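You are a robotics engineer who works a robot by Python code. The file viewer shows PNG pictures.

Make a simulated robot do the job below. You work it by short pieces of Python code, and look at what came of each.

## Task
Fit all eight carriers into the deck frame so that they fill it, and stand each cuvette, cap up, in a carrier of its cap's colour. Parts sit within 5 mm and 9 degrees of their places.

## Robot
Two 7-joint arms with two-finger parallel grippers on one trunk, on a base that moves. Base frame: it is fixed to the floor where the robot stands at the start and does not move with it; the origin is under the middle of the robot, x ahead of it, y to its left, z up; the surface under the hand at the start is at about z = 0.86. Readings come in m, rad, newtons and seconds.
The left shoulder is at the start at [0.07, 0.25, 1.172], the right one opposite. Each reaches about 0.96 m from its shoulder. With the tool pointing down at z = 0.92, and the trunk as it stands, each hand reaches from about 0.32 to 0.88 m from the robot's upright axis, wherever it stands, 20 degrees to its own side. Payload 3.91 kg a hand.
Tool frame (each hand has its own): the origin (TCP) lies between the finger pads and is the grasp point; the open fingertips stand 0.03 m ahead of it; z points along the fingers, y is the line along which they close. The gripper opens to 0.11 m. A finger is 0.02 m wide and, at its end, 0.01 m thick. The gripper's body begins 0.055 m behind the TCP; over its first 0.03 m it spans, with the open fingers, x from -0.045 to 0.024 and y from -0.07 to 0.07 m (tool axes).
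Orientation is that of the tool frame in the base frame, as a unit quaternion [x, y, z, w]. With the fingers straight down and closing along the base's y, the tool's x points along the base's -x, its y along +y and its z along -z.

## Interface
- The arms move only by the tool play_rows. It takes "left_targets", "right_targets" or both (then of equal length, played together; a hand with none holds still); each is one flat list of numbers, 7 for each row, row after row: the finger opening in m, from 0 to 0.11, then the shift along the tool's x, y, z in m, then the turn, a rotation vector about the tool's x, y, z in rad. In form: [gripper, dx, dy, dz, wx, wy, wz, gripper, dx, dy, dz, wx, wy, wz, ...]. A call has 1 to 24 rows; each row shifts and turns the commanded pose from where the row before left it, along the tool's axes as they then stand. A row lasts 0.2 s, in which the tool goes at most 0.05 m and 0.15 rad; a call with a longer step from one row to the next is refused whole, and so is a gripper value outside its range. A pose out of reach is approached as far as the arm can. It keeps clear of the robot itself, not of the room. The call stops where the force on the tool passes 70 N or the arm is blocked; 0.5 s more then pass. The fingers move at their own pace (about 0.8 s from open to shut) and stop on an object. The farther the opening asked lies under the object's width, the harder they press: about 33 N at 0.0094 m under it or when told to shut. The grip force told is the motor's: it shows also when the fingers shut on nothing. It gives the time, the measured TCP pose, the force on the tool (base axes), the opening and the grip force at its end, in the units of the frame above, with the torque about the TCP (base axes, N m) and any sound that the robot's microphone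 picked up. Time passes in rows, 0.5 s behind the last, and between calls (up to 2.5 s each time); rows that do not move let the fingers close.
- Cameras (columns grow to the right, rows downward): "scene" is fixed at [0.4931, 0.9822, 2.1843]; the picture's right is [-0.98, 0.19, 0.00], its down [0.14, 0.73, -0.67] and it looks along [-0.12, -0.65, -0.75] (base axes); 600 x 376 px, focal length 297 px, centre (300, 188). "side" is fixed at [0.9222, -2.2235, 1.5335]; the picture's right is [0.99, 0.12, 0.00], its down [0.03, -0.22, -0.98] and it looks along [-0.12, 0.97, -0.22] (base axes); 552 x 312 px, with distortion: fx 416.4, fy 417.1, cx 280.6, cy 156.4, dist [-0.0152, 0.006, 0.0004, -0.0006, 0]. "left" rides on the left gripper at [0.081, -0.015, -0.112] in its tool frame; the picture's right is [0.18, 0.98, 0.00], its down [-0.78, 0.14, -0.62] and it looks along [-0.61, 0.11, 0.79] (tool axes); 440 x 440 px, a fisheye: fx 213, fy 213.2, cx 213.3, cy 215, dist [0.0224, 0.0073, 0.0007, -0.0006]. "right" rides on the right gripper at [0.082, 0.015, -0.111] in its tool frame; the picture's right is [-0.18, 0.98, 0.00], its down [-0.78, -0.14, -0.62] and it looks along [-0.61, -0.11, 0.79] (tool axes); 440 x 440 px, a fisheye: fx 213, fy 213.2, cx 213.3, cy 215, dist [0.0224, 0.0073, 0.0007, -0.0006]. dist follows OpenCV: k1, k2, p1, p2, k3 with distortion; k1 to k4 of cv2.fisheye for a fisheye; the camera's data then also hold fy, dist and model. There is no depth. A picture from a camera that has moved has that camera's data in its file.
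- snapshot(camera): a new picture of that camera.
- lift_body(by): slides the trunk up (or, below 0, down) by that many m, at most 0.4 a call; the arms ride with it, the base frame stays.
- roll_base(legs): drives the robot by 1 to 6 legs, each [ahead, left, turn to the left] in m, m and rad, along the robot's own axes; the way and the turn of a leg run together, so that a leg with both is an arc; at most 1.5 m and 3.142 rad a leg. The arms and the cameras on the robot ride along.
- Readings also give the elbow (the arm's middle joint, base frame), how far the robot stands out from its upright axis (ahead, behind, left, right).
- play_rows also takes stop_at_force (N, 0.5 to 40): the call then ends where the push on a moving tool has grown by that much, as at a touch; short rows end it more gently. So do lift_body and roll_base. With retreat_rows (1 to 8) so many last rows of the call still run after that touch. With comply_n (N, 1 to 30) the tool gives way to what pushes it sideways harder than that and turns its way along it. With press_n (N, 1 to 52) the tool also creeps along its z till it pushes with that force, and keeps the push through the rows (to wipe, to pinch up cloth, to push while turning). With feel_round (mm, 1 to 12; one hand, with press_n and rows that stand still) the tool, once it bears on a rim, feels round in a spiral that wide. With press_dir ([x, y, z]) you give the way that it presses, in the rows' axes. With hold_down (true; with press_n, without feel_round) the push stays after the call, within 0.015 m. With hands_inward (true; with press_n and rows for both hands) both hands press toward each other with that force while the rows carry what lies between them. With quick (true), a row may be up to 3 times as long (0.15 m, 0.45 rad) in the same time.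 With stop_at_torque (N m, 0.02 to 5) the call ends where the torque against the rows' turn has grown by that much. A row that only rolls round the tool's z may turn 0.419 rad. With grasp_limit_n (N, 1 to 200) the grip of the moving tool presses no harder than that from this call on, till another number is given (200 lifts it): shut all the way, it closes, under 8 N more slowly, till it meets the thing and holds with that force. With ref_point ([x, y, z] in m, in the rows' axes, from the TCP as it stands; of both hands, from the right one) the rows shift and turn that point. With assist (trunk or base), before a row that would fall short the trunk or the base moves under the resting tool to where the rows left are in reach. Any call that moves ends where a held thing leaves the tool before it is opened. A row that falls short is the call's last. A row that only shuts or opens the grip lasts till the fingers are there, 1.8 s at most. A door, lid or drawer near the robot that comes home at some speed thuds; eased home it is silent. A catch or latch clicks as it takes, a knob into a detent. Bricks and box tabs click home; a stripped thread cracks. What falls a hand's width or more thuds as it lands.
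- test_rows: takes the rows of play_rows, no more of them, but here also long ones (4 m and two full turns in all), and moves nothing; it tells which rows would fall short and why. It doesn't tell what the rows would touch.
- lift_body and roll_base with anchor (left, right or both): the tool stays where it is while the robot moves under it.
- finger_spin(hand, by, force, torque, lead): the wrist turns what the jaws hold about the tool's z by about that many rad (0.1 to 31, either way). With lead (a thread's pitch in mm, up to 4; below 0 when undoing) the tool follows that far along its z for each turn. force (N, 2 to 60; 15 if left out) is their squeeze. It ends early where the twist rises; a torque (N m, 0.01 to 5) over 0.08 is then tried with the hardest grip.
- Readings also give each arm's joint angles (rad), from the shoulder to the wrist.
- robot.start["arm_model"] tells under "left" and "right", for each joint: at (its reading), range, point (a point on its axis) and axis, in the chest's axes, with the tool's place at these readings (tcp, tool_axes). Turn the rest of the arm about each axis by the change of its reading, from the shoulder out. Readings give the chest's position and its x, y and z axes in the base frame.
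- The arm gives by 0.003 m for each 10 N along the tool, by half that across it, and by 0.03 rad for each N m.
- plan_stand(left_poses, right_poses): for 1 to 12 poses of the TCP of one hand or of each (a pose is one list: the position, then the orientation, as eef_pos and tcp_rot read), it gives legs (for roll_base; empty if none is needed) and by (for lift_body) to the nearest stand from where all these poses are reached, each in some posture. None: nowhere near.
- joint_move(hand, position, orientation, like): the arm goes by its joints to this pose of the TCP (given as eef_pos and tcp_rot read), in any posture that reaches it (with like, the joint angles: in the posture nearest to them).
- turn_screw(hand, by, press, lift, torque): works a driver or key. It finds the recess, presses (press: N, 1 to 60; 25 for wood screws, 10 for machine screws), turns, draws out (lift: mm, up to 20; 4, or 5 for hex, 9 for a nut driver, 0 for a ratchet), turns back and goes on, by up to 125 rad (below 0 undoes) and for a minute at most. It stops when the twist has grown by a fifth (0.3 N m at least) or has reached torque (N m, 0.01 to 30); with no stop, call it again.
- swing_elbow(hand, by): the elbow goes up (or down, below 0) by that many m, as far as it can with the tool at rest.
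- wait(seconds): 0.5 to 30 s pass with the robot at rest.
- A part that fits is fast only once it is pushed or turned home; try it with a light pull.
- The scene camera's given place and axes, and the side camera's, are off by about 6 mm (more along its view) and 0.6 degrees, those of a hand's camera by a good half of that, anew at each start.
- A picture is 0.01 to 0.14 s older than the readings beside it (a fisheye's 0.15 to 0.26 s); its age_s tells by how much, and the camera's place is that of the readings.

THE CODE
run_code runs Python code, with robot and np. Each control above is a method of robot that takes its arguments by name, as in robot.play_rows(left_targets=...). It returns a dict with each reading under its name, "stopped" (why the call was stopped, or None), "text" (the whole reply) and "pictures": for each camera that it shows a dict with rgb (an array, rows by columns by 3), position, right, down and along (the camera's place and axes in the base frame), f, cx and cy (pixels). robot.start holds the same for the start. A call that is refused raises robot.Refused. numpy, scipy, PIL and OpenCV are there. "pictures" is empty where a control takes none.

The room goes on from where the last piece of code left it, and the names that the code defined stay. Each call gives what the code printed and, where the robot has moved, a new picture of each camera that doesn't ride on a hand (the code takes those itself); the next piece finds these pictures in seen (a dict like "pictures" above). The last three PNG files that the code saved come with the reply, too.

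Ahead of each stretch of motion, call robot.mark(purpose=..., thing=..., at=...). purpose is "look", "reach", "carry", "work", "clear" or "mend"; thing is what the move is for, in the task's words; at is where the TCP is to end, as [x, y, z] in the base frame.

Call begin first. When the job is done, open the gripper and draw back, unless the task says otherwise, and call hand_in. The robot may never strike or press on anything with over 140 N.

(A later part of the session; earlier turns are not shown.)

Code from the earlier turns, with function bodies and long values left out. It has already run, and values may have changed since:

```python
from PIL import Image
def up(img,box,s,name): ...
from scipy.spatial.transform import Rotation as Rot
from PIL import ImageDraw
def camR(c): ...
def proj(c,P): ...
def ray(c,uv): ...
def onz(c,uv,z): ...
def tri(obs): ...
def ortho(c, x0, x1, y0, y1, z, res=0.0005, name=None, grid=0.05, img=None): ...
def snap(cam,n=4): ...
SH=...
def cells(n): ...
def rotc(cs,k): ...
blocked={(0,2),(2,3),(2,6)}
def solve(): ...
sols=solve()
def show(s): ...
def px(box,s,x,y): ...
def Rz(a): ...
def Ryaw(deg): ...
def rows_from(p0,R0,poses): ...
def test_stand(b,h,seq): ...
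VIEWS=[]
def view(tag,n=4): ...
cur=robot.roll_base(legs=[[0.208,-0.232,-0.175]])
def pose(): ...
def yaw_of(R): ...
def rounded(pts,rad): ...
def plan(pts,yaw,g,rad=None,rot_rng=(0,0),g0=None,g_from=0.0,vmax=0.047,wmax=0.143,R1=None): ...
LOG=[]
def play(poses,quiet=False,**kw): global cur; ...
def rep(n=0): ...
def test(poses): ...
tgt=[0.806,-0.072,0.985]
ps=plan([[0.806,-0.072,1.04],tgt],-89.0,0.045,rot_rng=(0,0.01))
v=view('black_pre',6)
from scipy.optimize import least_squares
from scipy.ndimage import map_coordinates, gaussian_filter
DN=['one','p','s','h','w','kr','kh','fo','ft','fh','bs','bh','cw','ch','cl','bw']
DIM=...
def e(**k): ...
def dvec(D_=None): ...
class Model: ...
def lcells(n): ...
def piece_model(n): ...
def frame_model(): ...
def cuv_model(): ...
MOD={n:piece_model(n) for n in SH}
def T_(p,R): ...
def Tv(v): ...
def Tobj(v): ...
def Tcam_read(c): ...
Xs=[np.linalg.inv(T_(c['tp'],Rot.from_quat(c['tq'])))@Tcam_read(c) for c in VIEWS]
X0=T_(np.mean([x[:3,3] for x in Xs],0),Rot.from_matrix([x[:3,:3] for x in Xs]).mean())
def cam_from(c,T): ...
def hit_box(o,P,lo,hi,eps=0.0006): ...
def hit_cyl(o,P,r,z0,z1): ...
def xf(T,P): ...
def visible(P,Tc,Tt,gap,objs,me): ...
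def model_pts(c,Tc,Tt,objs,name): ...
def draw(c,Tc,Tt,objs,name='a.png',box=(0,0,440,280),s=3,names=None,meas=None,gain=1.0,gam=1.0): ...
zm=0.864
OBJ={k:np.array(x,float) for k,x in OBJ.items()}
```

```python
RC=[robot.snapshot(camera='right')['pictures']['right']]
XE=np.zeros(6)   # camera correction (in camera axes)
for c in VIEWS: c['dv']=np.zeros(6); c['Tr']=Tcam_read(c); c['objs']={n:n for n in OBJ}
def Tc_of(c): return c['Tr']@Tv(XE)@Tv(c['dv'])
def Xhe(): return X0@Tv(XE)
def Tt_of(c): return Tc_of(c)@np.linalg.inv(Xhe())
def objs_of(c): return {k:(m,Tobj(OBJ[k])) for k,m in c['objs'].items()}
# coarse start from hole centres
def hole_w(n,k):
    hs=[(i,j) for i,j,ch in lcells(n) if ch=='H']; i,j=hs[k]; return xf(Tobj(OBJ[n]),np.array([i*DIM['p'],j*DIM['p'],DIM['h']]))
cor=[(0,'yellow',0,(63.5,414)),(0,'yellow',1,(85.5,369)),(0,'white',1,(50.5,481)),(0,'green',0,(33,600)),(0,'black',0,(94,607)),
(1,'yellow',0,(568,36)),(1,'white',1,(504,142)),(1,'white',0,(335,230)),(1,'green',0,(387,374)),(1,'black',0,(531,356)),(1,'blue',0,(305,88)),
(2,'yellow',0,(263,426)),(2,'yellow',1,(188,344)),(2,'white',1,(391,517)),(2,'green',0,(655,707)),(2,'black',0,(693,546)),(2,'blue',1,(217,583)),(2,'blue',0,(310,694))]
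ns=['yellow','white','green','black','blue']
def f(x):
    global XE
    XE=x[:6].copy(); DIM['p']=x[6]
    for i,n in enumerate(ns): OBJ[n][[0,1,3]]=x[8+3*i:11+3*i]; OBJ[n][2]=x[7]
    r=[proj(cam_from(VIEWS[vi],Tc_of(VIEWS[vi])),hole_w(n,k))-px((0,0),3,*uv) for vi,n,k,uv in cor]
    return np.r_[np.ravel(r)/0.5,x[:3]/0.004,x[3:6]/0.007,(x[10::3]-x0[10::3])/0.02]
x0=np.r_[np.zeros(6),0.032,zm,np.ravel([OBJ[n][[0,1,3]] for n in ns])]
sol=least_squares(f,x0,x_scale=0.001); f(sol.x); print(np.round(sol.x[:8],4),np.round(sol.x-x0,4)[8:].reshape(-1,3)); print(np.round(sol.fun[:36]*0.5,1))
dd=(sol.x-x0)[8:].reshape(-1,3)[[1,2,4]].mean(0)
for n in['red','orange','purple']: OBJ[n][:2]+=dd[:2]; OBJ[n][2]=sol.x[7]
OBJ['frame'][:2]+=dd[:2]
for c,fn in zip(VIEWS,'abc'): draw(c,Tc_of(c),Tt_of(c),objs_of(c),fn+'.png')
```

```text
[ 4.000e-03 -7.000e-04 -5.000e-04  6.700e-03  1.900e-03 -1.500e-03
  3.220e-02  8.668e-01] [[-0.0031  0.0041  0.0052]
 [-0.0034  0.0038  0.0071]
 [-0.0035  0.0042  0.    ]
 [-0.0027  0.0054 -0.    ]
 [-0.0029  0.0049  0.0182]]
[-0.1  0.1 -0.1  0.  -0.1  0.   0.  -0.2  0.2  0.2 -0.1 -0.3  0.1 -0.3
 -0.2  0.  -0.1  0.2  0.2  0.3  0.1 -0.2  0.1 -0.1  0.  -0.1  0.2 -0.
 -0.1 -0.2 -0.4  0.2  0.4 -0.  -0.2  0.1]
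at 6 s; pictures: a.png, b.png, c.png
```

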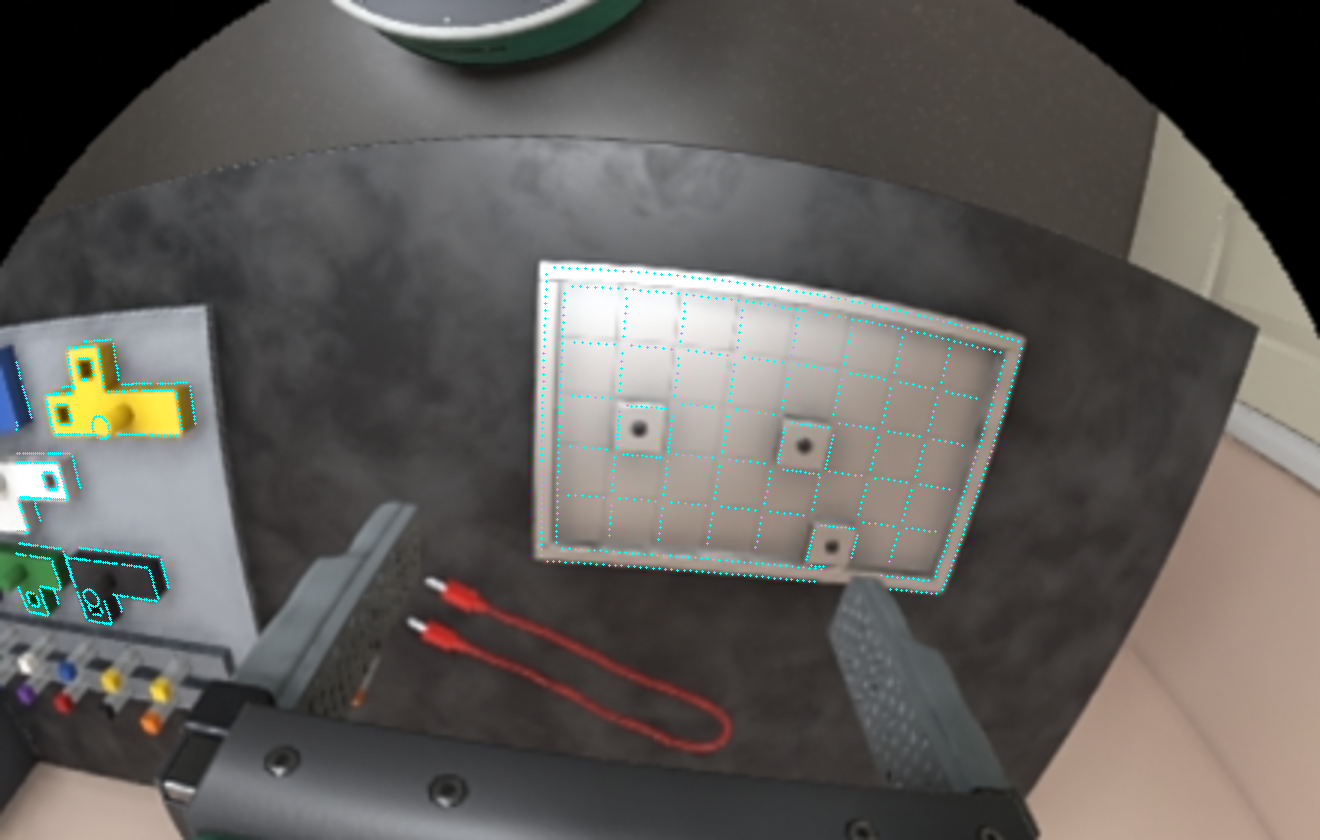

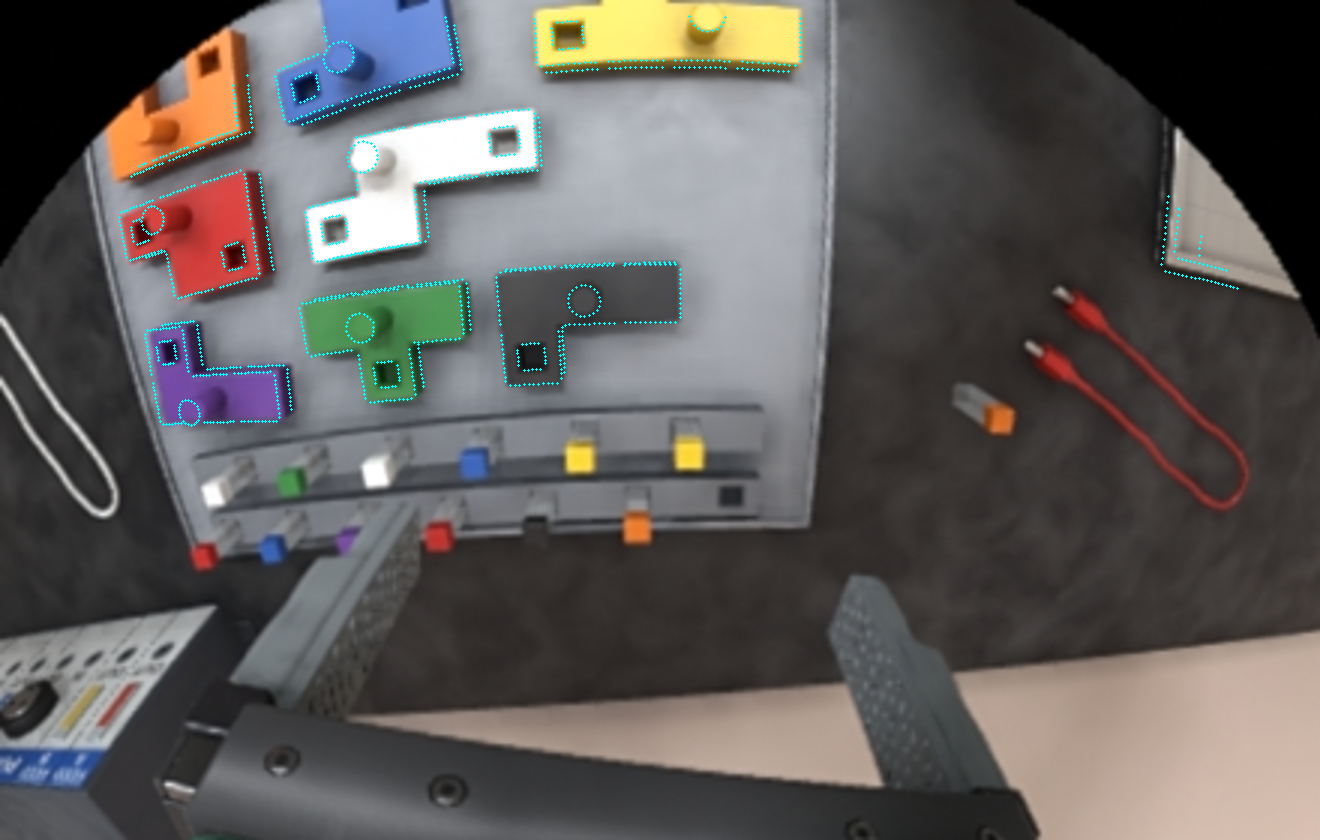

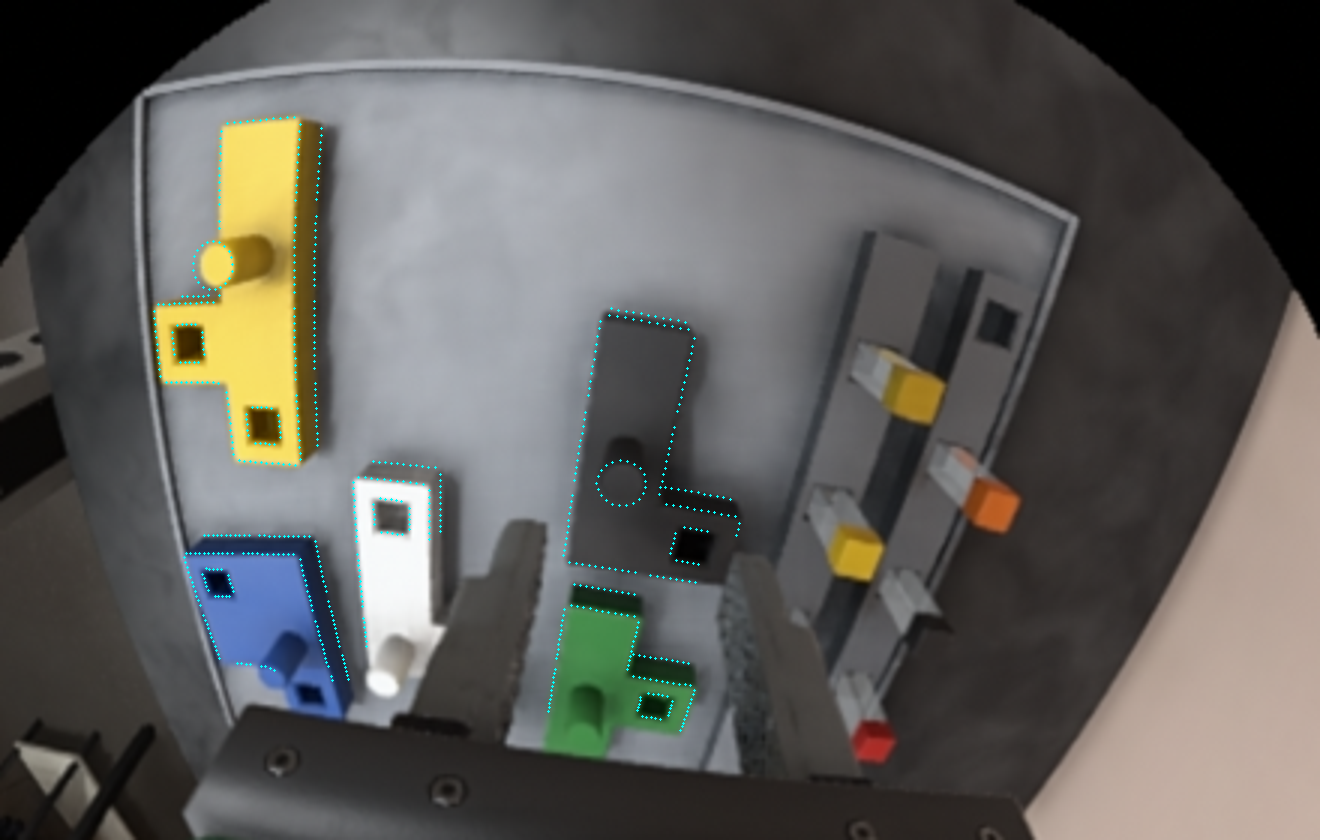

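```python
def measure(c,name,rng=2.0,objs=None,thr=5.0,sep=2.6,kinds=None):
    objs=objs or objs_of(c); Tc=Tc_of(c); Tt=Tt_of(c)
    ok,uv,tv,f1,f2,P=model_pts(c,Tc,Tt,objs,name); M=MOD[objs[name][0]]
    nv=np.stack([-tv[:,1],tv[:,0]],1); idx=np.where(ok)[0]
    if len(idx)==0: return None
    # drop samples that have another parallel edge close by
    d=uv[idx][None]-uv[idx][:,None]; dn=np.abs((d*nv[idx][:,None]).sum(-1)); dt=np.abs((d*tv[idx][:,None]).sum(-1))
    par=np.abs(tv[idx]@tv[idx].T)>0.85; other=(M.kind[idx][None]!=M.kind[idx][:,None])
    close=(par&other&(dt<2.5)&(dn<sep)&(dn>0.35)).any(1); idx=idx[~close]
    if kinds is not None: idx=idx[np.isin(M.kind[idx],kinds)]
    if len(idx)==0: return None
    if 'spl' not in c:
        from scipy.ndimage import spline_filter
        c['spl']=[spline_filter(c['imgf'][...,k].astype(float),3) for k in range(3)]
    ts=np.arange(-rng-1.5,rng+1.51,0.1); al=np.array([-1,0,1.])
    Q=uv[idx][:,None,None]+nv[idx][:,None,None]*ts[None,:,None,None]+tv[idx][:,None,None]*al[None,None,:,None]
    pr=np.stack([map_coordinates(c['spl'][k],[Q[...,1],Q[...,0]],order=3,prefilter=False,mode='nearest').mean(2) for k in range(3)],-1)
    g=np.linalg.norm(pr[:,21:-9]-pr[:,9:-21],axis=-1)/1.2/np.sqrt(3); t=ts[15:-15]
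    lum=pr.mean(-1); val=((lum[:,30:]+lum[:,:-30])/2-lum[:,15:-15])*3
    isl=M.kind[idx]=='line'; g[isl]=val[isl]
    pk=np.zeros_like(g,bool); pk[:,1:-1]=(g[:,1:-1]>=g[:,2:])&(g[:,1:-1]>g[:,:-2])
    sc=np.where(pk,g*np.exp(-0.5*(t/rng)**2),0); k=sc.argmax(1); gg=g[np.arange(len(k)),k]; good=(sc.max(1)>0)&(gg>thr)
    idx=idx[good]; off=t[k][good]
    if len(idx)==0: return None
    return dict(c=c,name=name,m=objs[name][0],idx=idx,uv=uv[idx]+nv[idx]*off[:,None],n=nv[idx],w=np.clip(gg[good]/15,0.3,1),off=off)
def resid(ms):
    dv=dvec(); out=[]; cams={}
    for m in ms:
        c=m['c']
        if id(c) not in cams: cams[id(c)]=cam_from(c,Tc_of(c))
        uv=proj(cams[id(c)],xf(Tobj(OBJ[m['name']]),MOD[m['m']].A[m['idx']]@dv)); out.append(((uv-m['uv'])*m['n']).sum(1)*m['w'])
    return out
def fit(pairs,free,rngs=(2.5,1.5,1.2),verbose=True,**mk):
    # free: list of (kind,key,index,sigma[,mean])
    def get(fr):
        k,key,i=fr[:3]
        return XE[i] if k=='xe' else DIM[key] if k=='dim' else OBJ[key][i] if k=='obj' else OBJ[key[0]][i] if k=='objs' else key['dv'][i]
    def put(x):
        for fr,val in zip(free,x):
            k,key,i=fr[:3]
            if k=='xe': XE[i]=val
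            elif k=='dim': DIM[key]=val
            elif k=='obj': OBJ[key][i]=val
            elif k=='objs':
                for kk in key: OBJ[kk][i]=val
            else: key['dv'][i]=val
    mean=np.array([fr[4] if len(fr)>4 else get(fr) for fr in free]); sig=np.array([fr[3] for fr in free])
    for rng in rngs:
        ms=[m for m in (measure(c,n,rng,**mk) for c,n in pairs) if m is not None]
        def f(z):
            put(mean+z*sig); r=np.concatenate(resid(ms))/0.3
            return np.r_[np.sign(r)*np.sqrt(np.log1p(r*r))*0.6,z]
        sol=least_squares(f,(np.array([get(fr) for fr in free])-mean)/sig,diff_step=None,max_nfev=25,x_scale='jac'); f(sol.x)
    sd=np.sqrt(np.diag(np.linalg.inv(sol.jac.T@sol.jac)))*sig
    rs=resid(ms)
    if verbose: print('n',sum(map(len,rs)),'rms %.3f'%np.sqrt(np.mean(np.concatenate(rs)**2)),'med %.3f'%np.median(np.abs(np.concatenate(rs))))
    return ms,sd
PN=list(SH)
DIM.update(kh=0.024,kr=0.007,s=0.001,h=0.015,w=0.014)
XFREE=[('xe',None,i,0.004 if i<3 else 0.007,0) for i in range(6)]
free=XFREE+[('dim',k,0,0.003) for k in['p','s','h','w','kr','kh']]+[('objs',PN,2,0.005)]+[('obj',n,i,0.005 if i<3 else 0.05) for n in PN for i in(0,1,3)]
ms,sd=fit([(c,n) for c in VIEWS for n in PN],free)
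print(np.round(XE,4),np.round(sd[:13],4)); print({k:round(x,5) for k,x in DIM.items()})
for n in PN: print(n,np.round(OBJ[n][:3],4),round(np.degrees(OBJ[n][3]),2))
OBJ['frame'][:3]+=[-0.002,-0.002,0.005]
free=[('dim',k,0,0.003) for k in['fo','ft','fh','bs','bh']]+[('obj','frame',i,0.005 if i<3 else 0.05) for i in(0,1,2,3)]
ms2,sd=fit([(VIEWS[0],'frame')],free,rngs=(2.5,2,1.5,1.2))
print({k:round(x,5) for k,x in DIM.items()},np.round(sd,4)); print(OBJ['frame'])
for c,fn in zip(VIEWS,'abc'): draw(c,Tc_of(c),Tt_of(c),objs_of(c),fn+'.png',box=(165,75,355,210) if fn=='a' else (0,0,440,280),s=6 if fn=='a' else 3)
```

```text
n 2134 rms 0.241 med 0.115
[ 0.0039  0.0001  0.0002  0.0101 -0.0002 -0.0011] [0.0002 0.0019 0.0025 0.001  0.0006 0.0004 0.     0.     0.0001 0.0001
 0.0001 0.0002 0.0031]
{'one': 1, 'p': np.float64(0.03215), 's': np.float64(0.0006), 'h': np.float64(0.01639), 'w': np.float64(0.01394), 'kr': np.float64(0.00656), 'kh': np.float64(0.02444), 'fo': 0.001, 'ft': 0.01, 'fh': 0.01, 'bs': 0.001, 'bh': 0.01, 'cw': 0.014, 'ch': 0.012, 'cl': 0.056, 'bw': 0.0125}
yellow [ 0.6622 -0.0122  0.8669] 1.61
blue [ 0.6661 -0.182   0.8669] 7.99
white [ 0.7202 -0.1734  0.8669] 1.7
green [ 0.8066 -0.1839  0.8669] -1.15
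red [ 0.7241 -0.303   0.8669] 2.02
orange [ 0.6674 -0.3047  0.8669] 0.9
purple [ 0.8379 -0.3035  0.8669] -5.7
black [ 0.803  -0.0695  0.8669] 1.67
n 816 rms 0.266 med 0.184
{'one': 1, 'p': np.float64(0.03215), 's': np.float64(0.0006), 'h': np.float64(0.01639), 'w': np.float64(0.01394), 'kr': np.float64(0.00656), 'kh': np.float64(0.02444), 'fo': np.float64(0.00077), 'ft': np.float64(0.0098), 'fh': np.float64(0.01147), 'bs': np.float64(0.00184), 'bh': np.float64(0.01049), 'cw': 0.014, 'ch': 0.012, 'cl': 0.056, 'bw': 0.0125} [0.0002 0.0001 0.0004 0.0001 0.0005 0.0001 0.0001 0.0005 0.0007]
[0.63482181 0.41114984 0.86714552 0.09736679 0.         0.        ]
at 6 s; pictures: a.png, b.png, c.png
```

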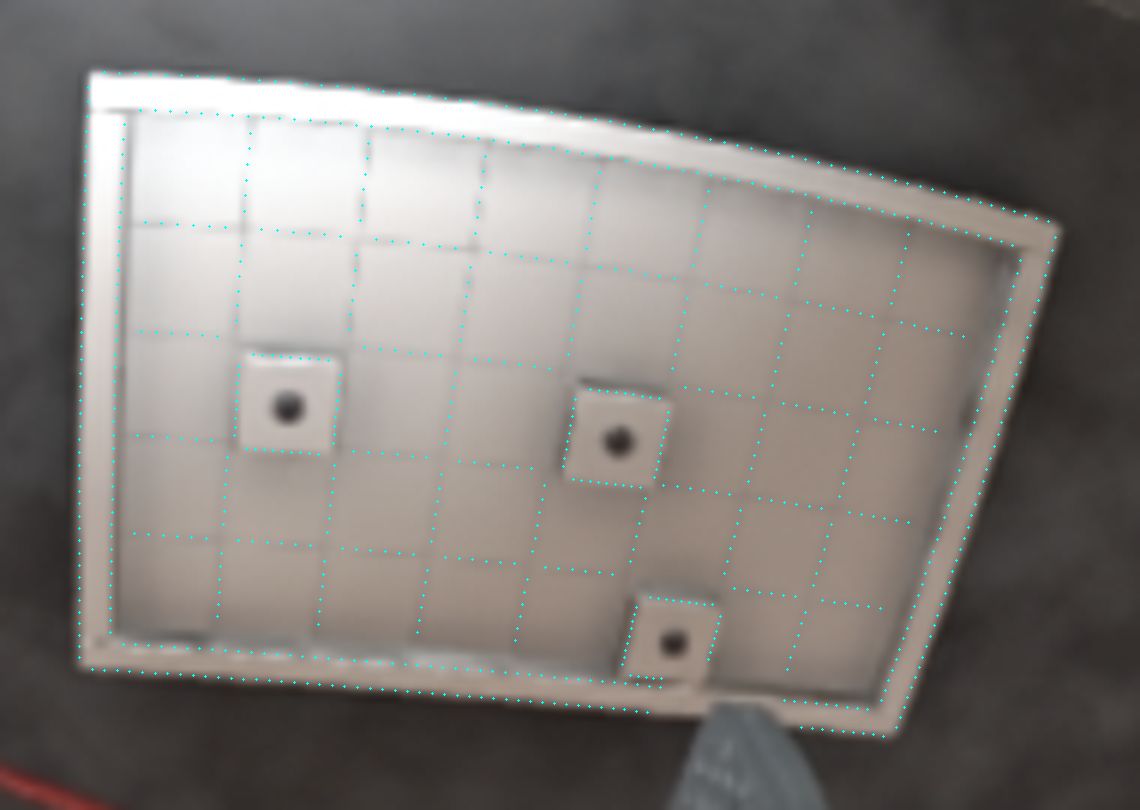

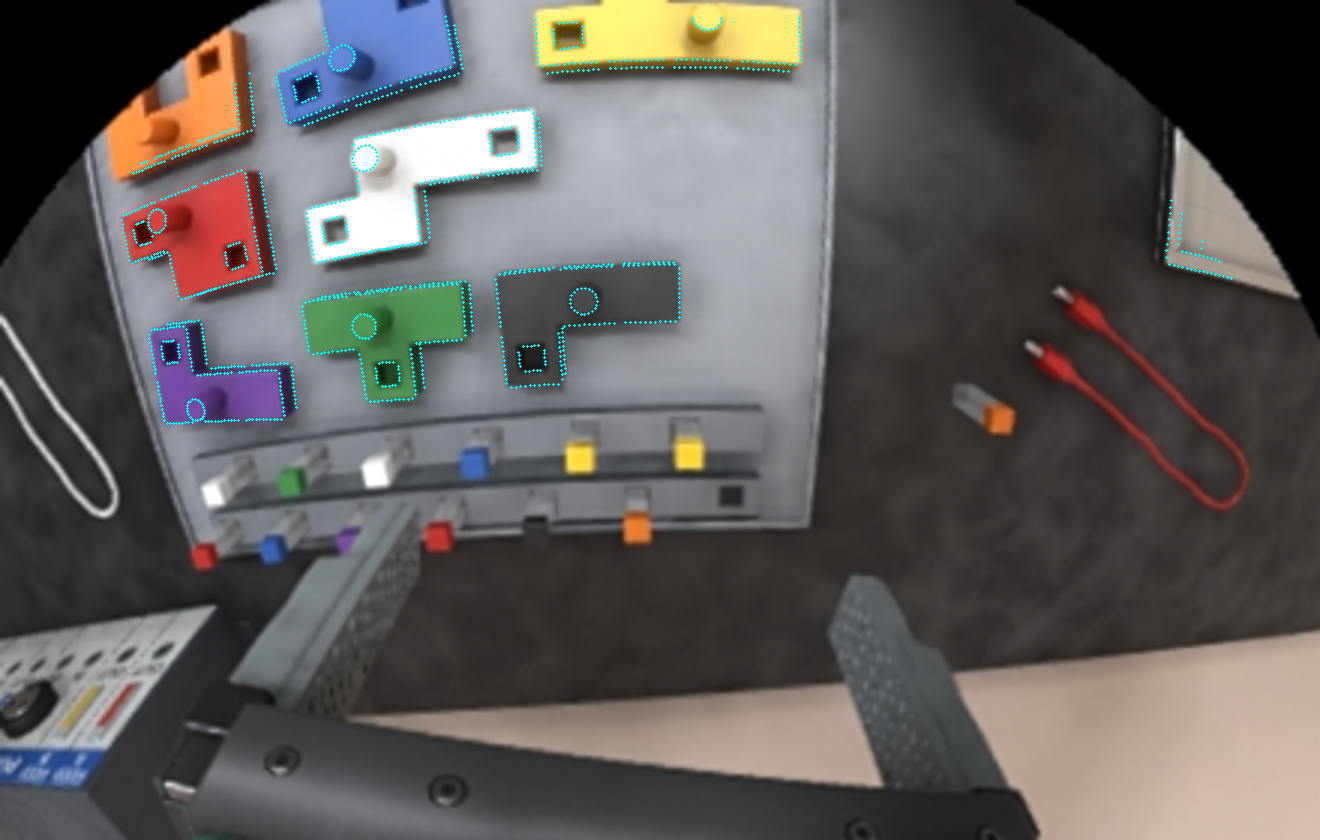

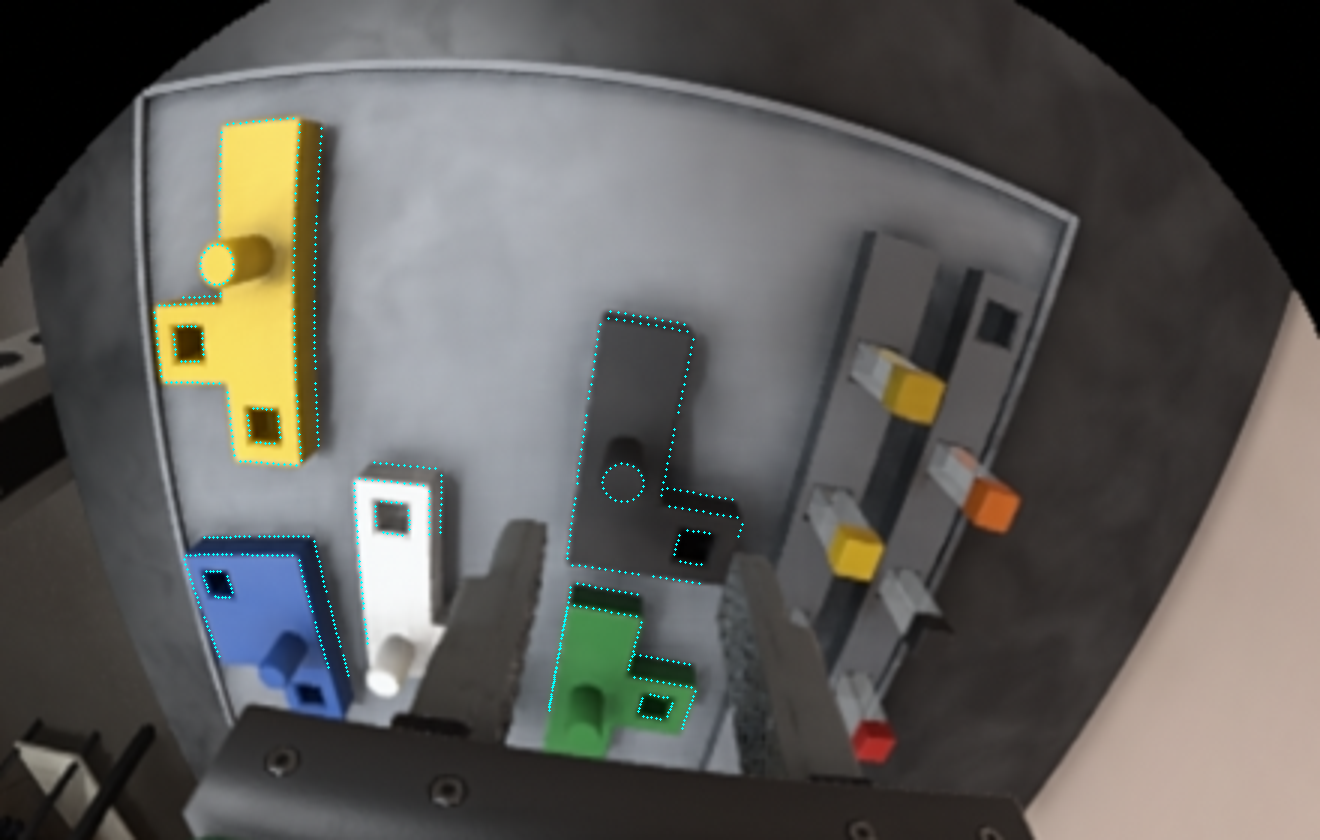

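```python
X0[:3,3]=[0.081,-0.0148,-0.1122]
Ta=VIEWS[1]['Tr']@np.linalg.inv(X0); Tb=VIEWS[2]['Tr']@np.linalg.inv(X0)
Tn=T_(VIEWS[1]['tp'],Rot.from_quat(VIEWS[1]['tq'])); Te=Ta@np.linalg.inv(Tn)@T_(ps[-1][1],ps[-1][2])
print(np.round(Te[:3,3],4),np.round(Tb[:3,3],4),np.round((Rot.from_matrix(Tb[:3,:3])*Rot.from_matrix(Te[:3,:3]).inv()).as_rotvec(),4))
def draw_tool(c,box,s,name,gam=0.7):
    img=(255*(c['rgb']/255)**gam).astype(np.uint8)
    im=Image.fromarray(img).crop(box); im=im.resize((im.width*s,im.height*s),Image.BICUBIC); d=ImageDraw.Draw(im); cc=cam_from(c,Xhe()); g=c['gap']/2
    for sg in(-1,1):
        for x in(-0.01,-0.005,0,0.005,0.01):
            for z in(0.03,0.02,0.01,0):
                if z<0.03 and abs(x)<0.01: continue
                u=(proj(cc,[x,sg*g,z])+0.5-box[:2])*s; d.ellipse([u[0]-2,u[1]-2,u[0]+2,u[1]+2],fill=(255,0,0) if x else (0,255,0))
    im.save(name)
draw_tool(VIEWS[1],(95,155,335,255),6,'a.png'); draw_tool(VIEWS[2],(135,160,290,255),9,'b.png')
```

```text
[ 0.8063 -0.0713  0.9866] [ 0.8053 -0.0709  0.9863] [-0.002  -0.0019  0.0019]
at 6 s; pictures: a.png, b.png
```

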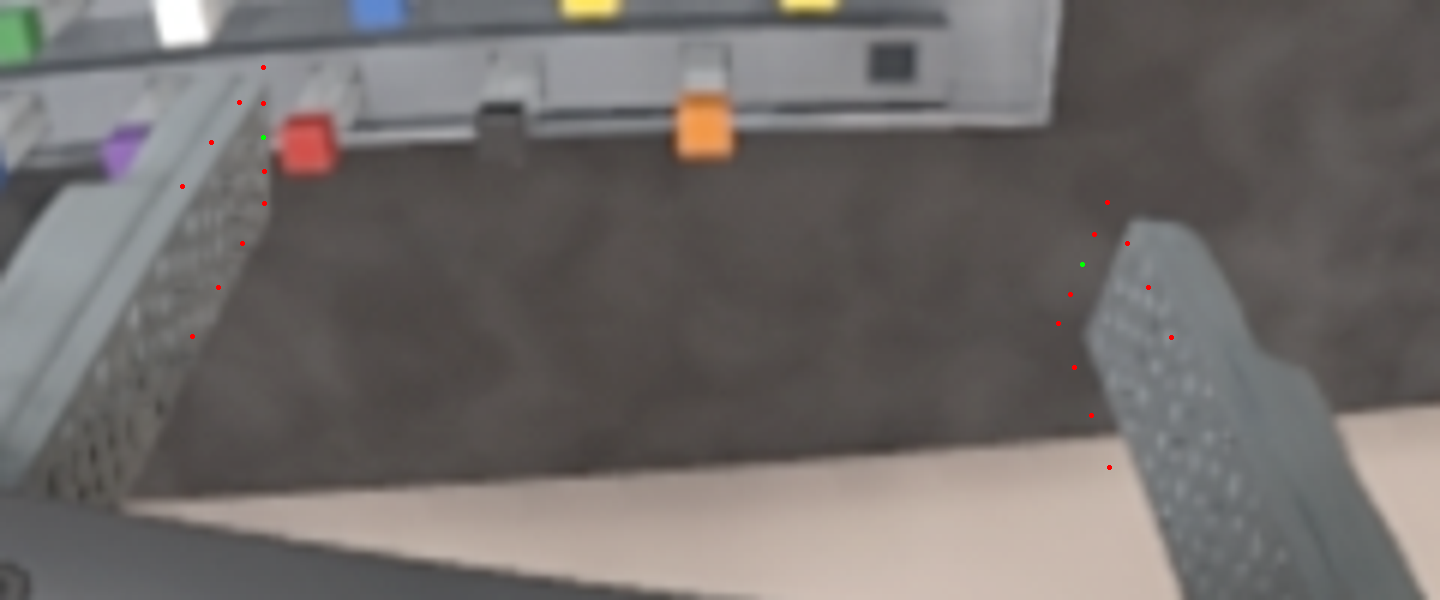

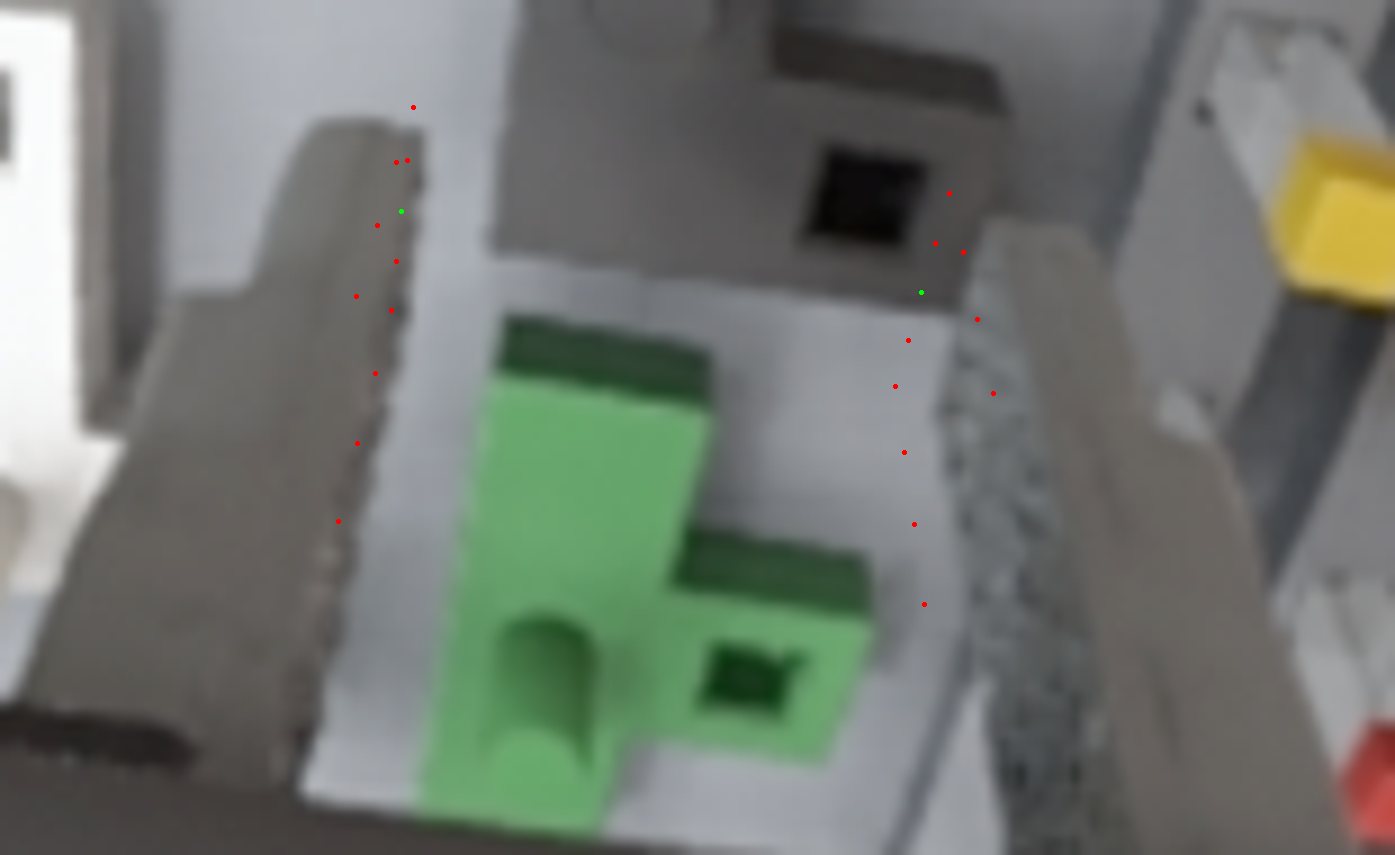

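```python
fo_=[(1,-1,1,(95,155),6,265,85),(1,-1,-1,(95,155),6,270,212),(1,1,1,(95,155),6,1132,222),(1,1,-1,(95,155),6,1086,335),
(2,-1,1,(135,160),9,424,130),(2,-1,-1,(135,160),9,408,322),(2,1,1,(135,160),9,985,218),(2,1,-1,(135,160),9,940,410)]
def fitG():
    cc=cam_from(VIEWS[1],Xhe())
    def f(x): return np.r_[np.ravel([proj(cc,Rz(x[4]).apply([sx*0.01,sg*(VIEWS[vi]['gap']/2+x[3]),0.03])+x[:3])-px(b,s,u,v) for vi,sg,sx,b,s,u,v in fo_]),x[3]/0.0005]
    sol=least_squares(f,np.zeros(5),x_scale=0.001); print(np.round(sol.x,4),np.round(sol.fun,1)); return sol.x
G=fitG()
```

```text
[ 0.0004  0.0022 -0.0036  0.0005 -0.0028] [ 0.5 -0.9 -0.1  0.9  0.4 -0.8 -0.3  0.6  0.5 -0.5 -0.2  1.1  0.3 -0.4
 -1.1 -0.   1. ]
at 6 s; pictures: none, as the robot has not moved
```

```python
G=np.array([0.0003,0.0020,-0.003])
def sync():
    global TT
    TT=Tcam_read(robot.snapshot(camera='left')['pictures']['left'])@np.linalg.inv(X0)
def pose(): return TT[:3,3].copy(),Rot.from_matrix(TT[:3,:3])
sync()
def play(poses,quiet=False,**kw):
    global cur
    rows=rows_from(*pose(),poses)
    for i in range(0,len(rows),24*7):
        cur=robot.play_rows(left_targets=rows[i:i+24*7],**kw)
        if cur['stopped']: break
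    sync(); LOG.append(dict({k:x for k,x in cur.items() if k!='pictures'},TT=TT.copy(),tgt=poses[-1]))
    if not quiet:
        rep(len(poses)); p,R=pose(); print('    err mm',np.round((p-poses[-1][1])*1000,2),'deg',np.round(np.degrees((R*poses[-1][2].inv()).as_rotvec()),2))
    return cur
def tcp_for(pt,yaw): return np.array(pt,float)-Ryaw(yaw).apply(G)
ONMAT=list(PN); SCENE={n:n for n in OBJ}
def look(tag,n=5):
    c=view(tag,n); c['dv']=np.zeros(6); c['Tr']=Tcam_read(c); c['objs']=dict(SCENE); return c
o=OBJ['black']; yw=np.degrees(o[3])-90
tg=tcp_for([o[0],o[1],o[2]+DIM['h']+0.005+0.03],yw); print(tg)
robot.mark(purpose='reach',thing='black carrier',at=list(map(float,tg)))
ps=plan([tg+[0,0,0.03],tg],yw,0.045,rad=[(0.02,0.01)],rot_rng=(0,0.03))
ps+=[(0.0,tg,Ryaw(yw))]
play(ps)
v=look('black_grip')
draw(v,Tc_of(v),Tt_of(v),objs_of(v),'a.png',gam=0.7)
```

```text
[ 0.80096826 -0.06985324  0.91529232]
rows 5 t 8.2 pos [ 0.8011 -0.0703  0.9153] yaw -88.42 tilt [-0.01  0.3 ] F [-1.1, -0.1, 1.2] T [-0.04, -0.06, -0.04] gap 0.015 gf 33.1 stopped None
    ["left joints allow a turn about the tool's z of: [2.443, -3.491]"]
    err mm [ 0.14 -0.42 -0.02] deg [ 0.3   0.01 -0.1 ]
at 8 s; pictures: scene, side, a.png
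```

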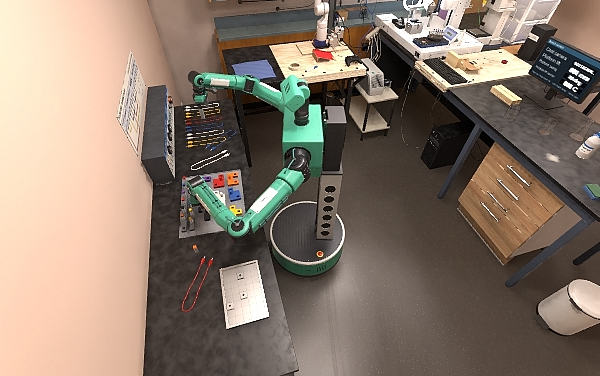

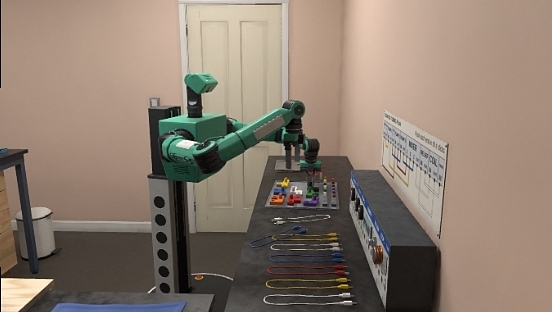

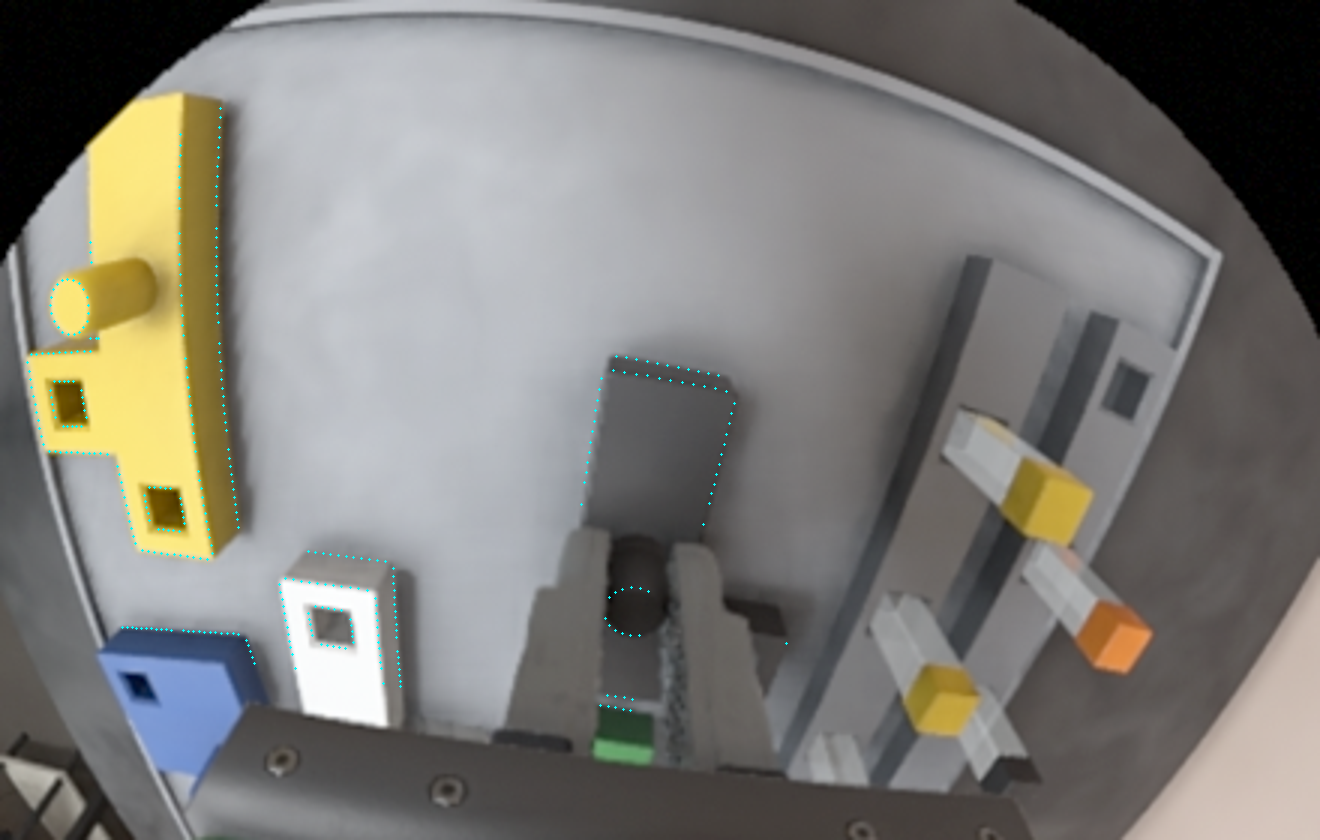

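```python
SOL=sols[0]
def cell_w(r,c,z=0): return xf(Tobj(OBJ['frame']),np.array([(2-r)*DIM['p'],(3.5-c)*DIM['p'],z]))
def goal(n):
    k,cs=SOL[n]; r,c=[(r,c) for r,c,ch in cs if ch=='K'][0]
    return np.r_[cell_w(r,c),OBJ['frame'][3]+k*np.pi/2,0,0]
def vec_of(T):
    R=Rot.from_matrix(T[:3,:3]); z=T[:3,2]; t=np.array([-z[1],z[0],0]); Rr=Rot.from_rotvec(t).inv()*R
    return np.r_[T[:3,3],Rr.as_euler('zyx')[0],t[:2]]
def wrap(a): return (a+180)%360-180
def showo(n): o=OBJ[n]; print(n,np.round(o[:3],4),'yaw %.2f'%np.degrees(o[3]),'tilt',np.round(np.degrees(o[4:]),2))
def after_grip(n,v):
    global HELD
    k='held_'+n+'_g'; OBJ[k]=OBJ[n].copy(); SCENE.pop(n,None); v['objs'].pop(n,None); v['objs'][k]=n
    ms,sd=fit([(v,k)],[('obj',k,i,0.002 if i<3 else 0.03) for i in(0,1,3)])
    print('moved by grip mm',np.round((OBJ[k]-OBJ[n])[:2]*1000,2),'deg %.2f'%np.degrees(OBJ[k][3]-OBJ[n][3]),'sd',np.round(sd,4))
    HELD=np.linalg.inv(Tt_of(v))@Tobj(OBJ[k]); print('in tool',np.round(HELD[:3,3],4))
def tool_for(gv,dz,near):
    # level tool pose that puts the held thing on gv, dz higher
    y=yaw_of(Rot.from_matrix((Tobj(gv)@np.linalg.inv(HELD))[:3,:3])); y=near+wrap(y-near)
    return gv[:3]+[0,0,dz]-Ryaw(y).apply(HELD[:3,3]),y
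def carry(n,near,dz=0.024,lift=0.075,via=None):
    tg,y=tool_for(goal(n),dz,near); p,_=pose(); zt=p[2]+lift
    pts=[[p[0],p[1],zt]]+([[*via,zt]] if via else [])+[[tg[0],tg[1],zt],tg]
    rad=[(0.035,0.05)]+([(0.2,0.2)] if via else [])+[(0.05,0.03)]
    ps=plan(pts,y,0.0,rad=rad,rot_rng=(0.055,0.035))
    t=test(ps); print(t)
    if 'every row' not in t: return
    robot.mark(purpose='carry',thing=n+' carrier',at=list(map(float,tg-[0,0,dz])))
    play(ps)
after_grip('black',v)
carry('black',95)
v=look('black_hover'); OBJ['held_black']=vec_of(Tt_of(v)@HELD); v['objs']['held_black']='black'
draw(v,Tc_of(v),Tt_of(v),objs_of(v),'a.png',gam=0.8); up(v['rgb'],(0,0,440,280),3,'b.png')
```

```text
n 54 rms 0.371 med 0.228
moved by grip mm [ 0.27 -0.04] deg -0.53 sd [0.0002 0.0001 0.0071]
in tool [0.0004 0.0021 0.0484]
every row is in reach
rows 26 t 14.6 pos [0.7082 0.3383 0.9389] yaw 95.99 tilt [ 0.16 -0.2 ] F [0.2, -0.4, -0.6] T [-0.02, -0.03, -0.01] gap 0.015 gf 33.3 stopped None
    ["left joints allow a turn about the tool's z of: [4.712, -1.047]"]
    err mm [-0.47  0.25 -0.67] deg [-0.2  -0.16 -0.02]
at 15 s; pictures: scene, side, a.png, b.png
```

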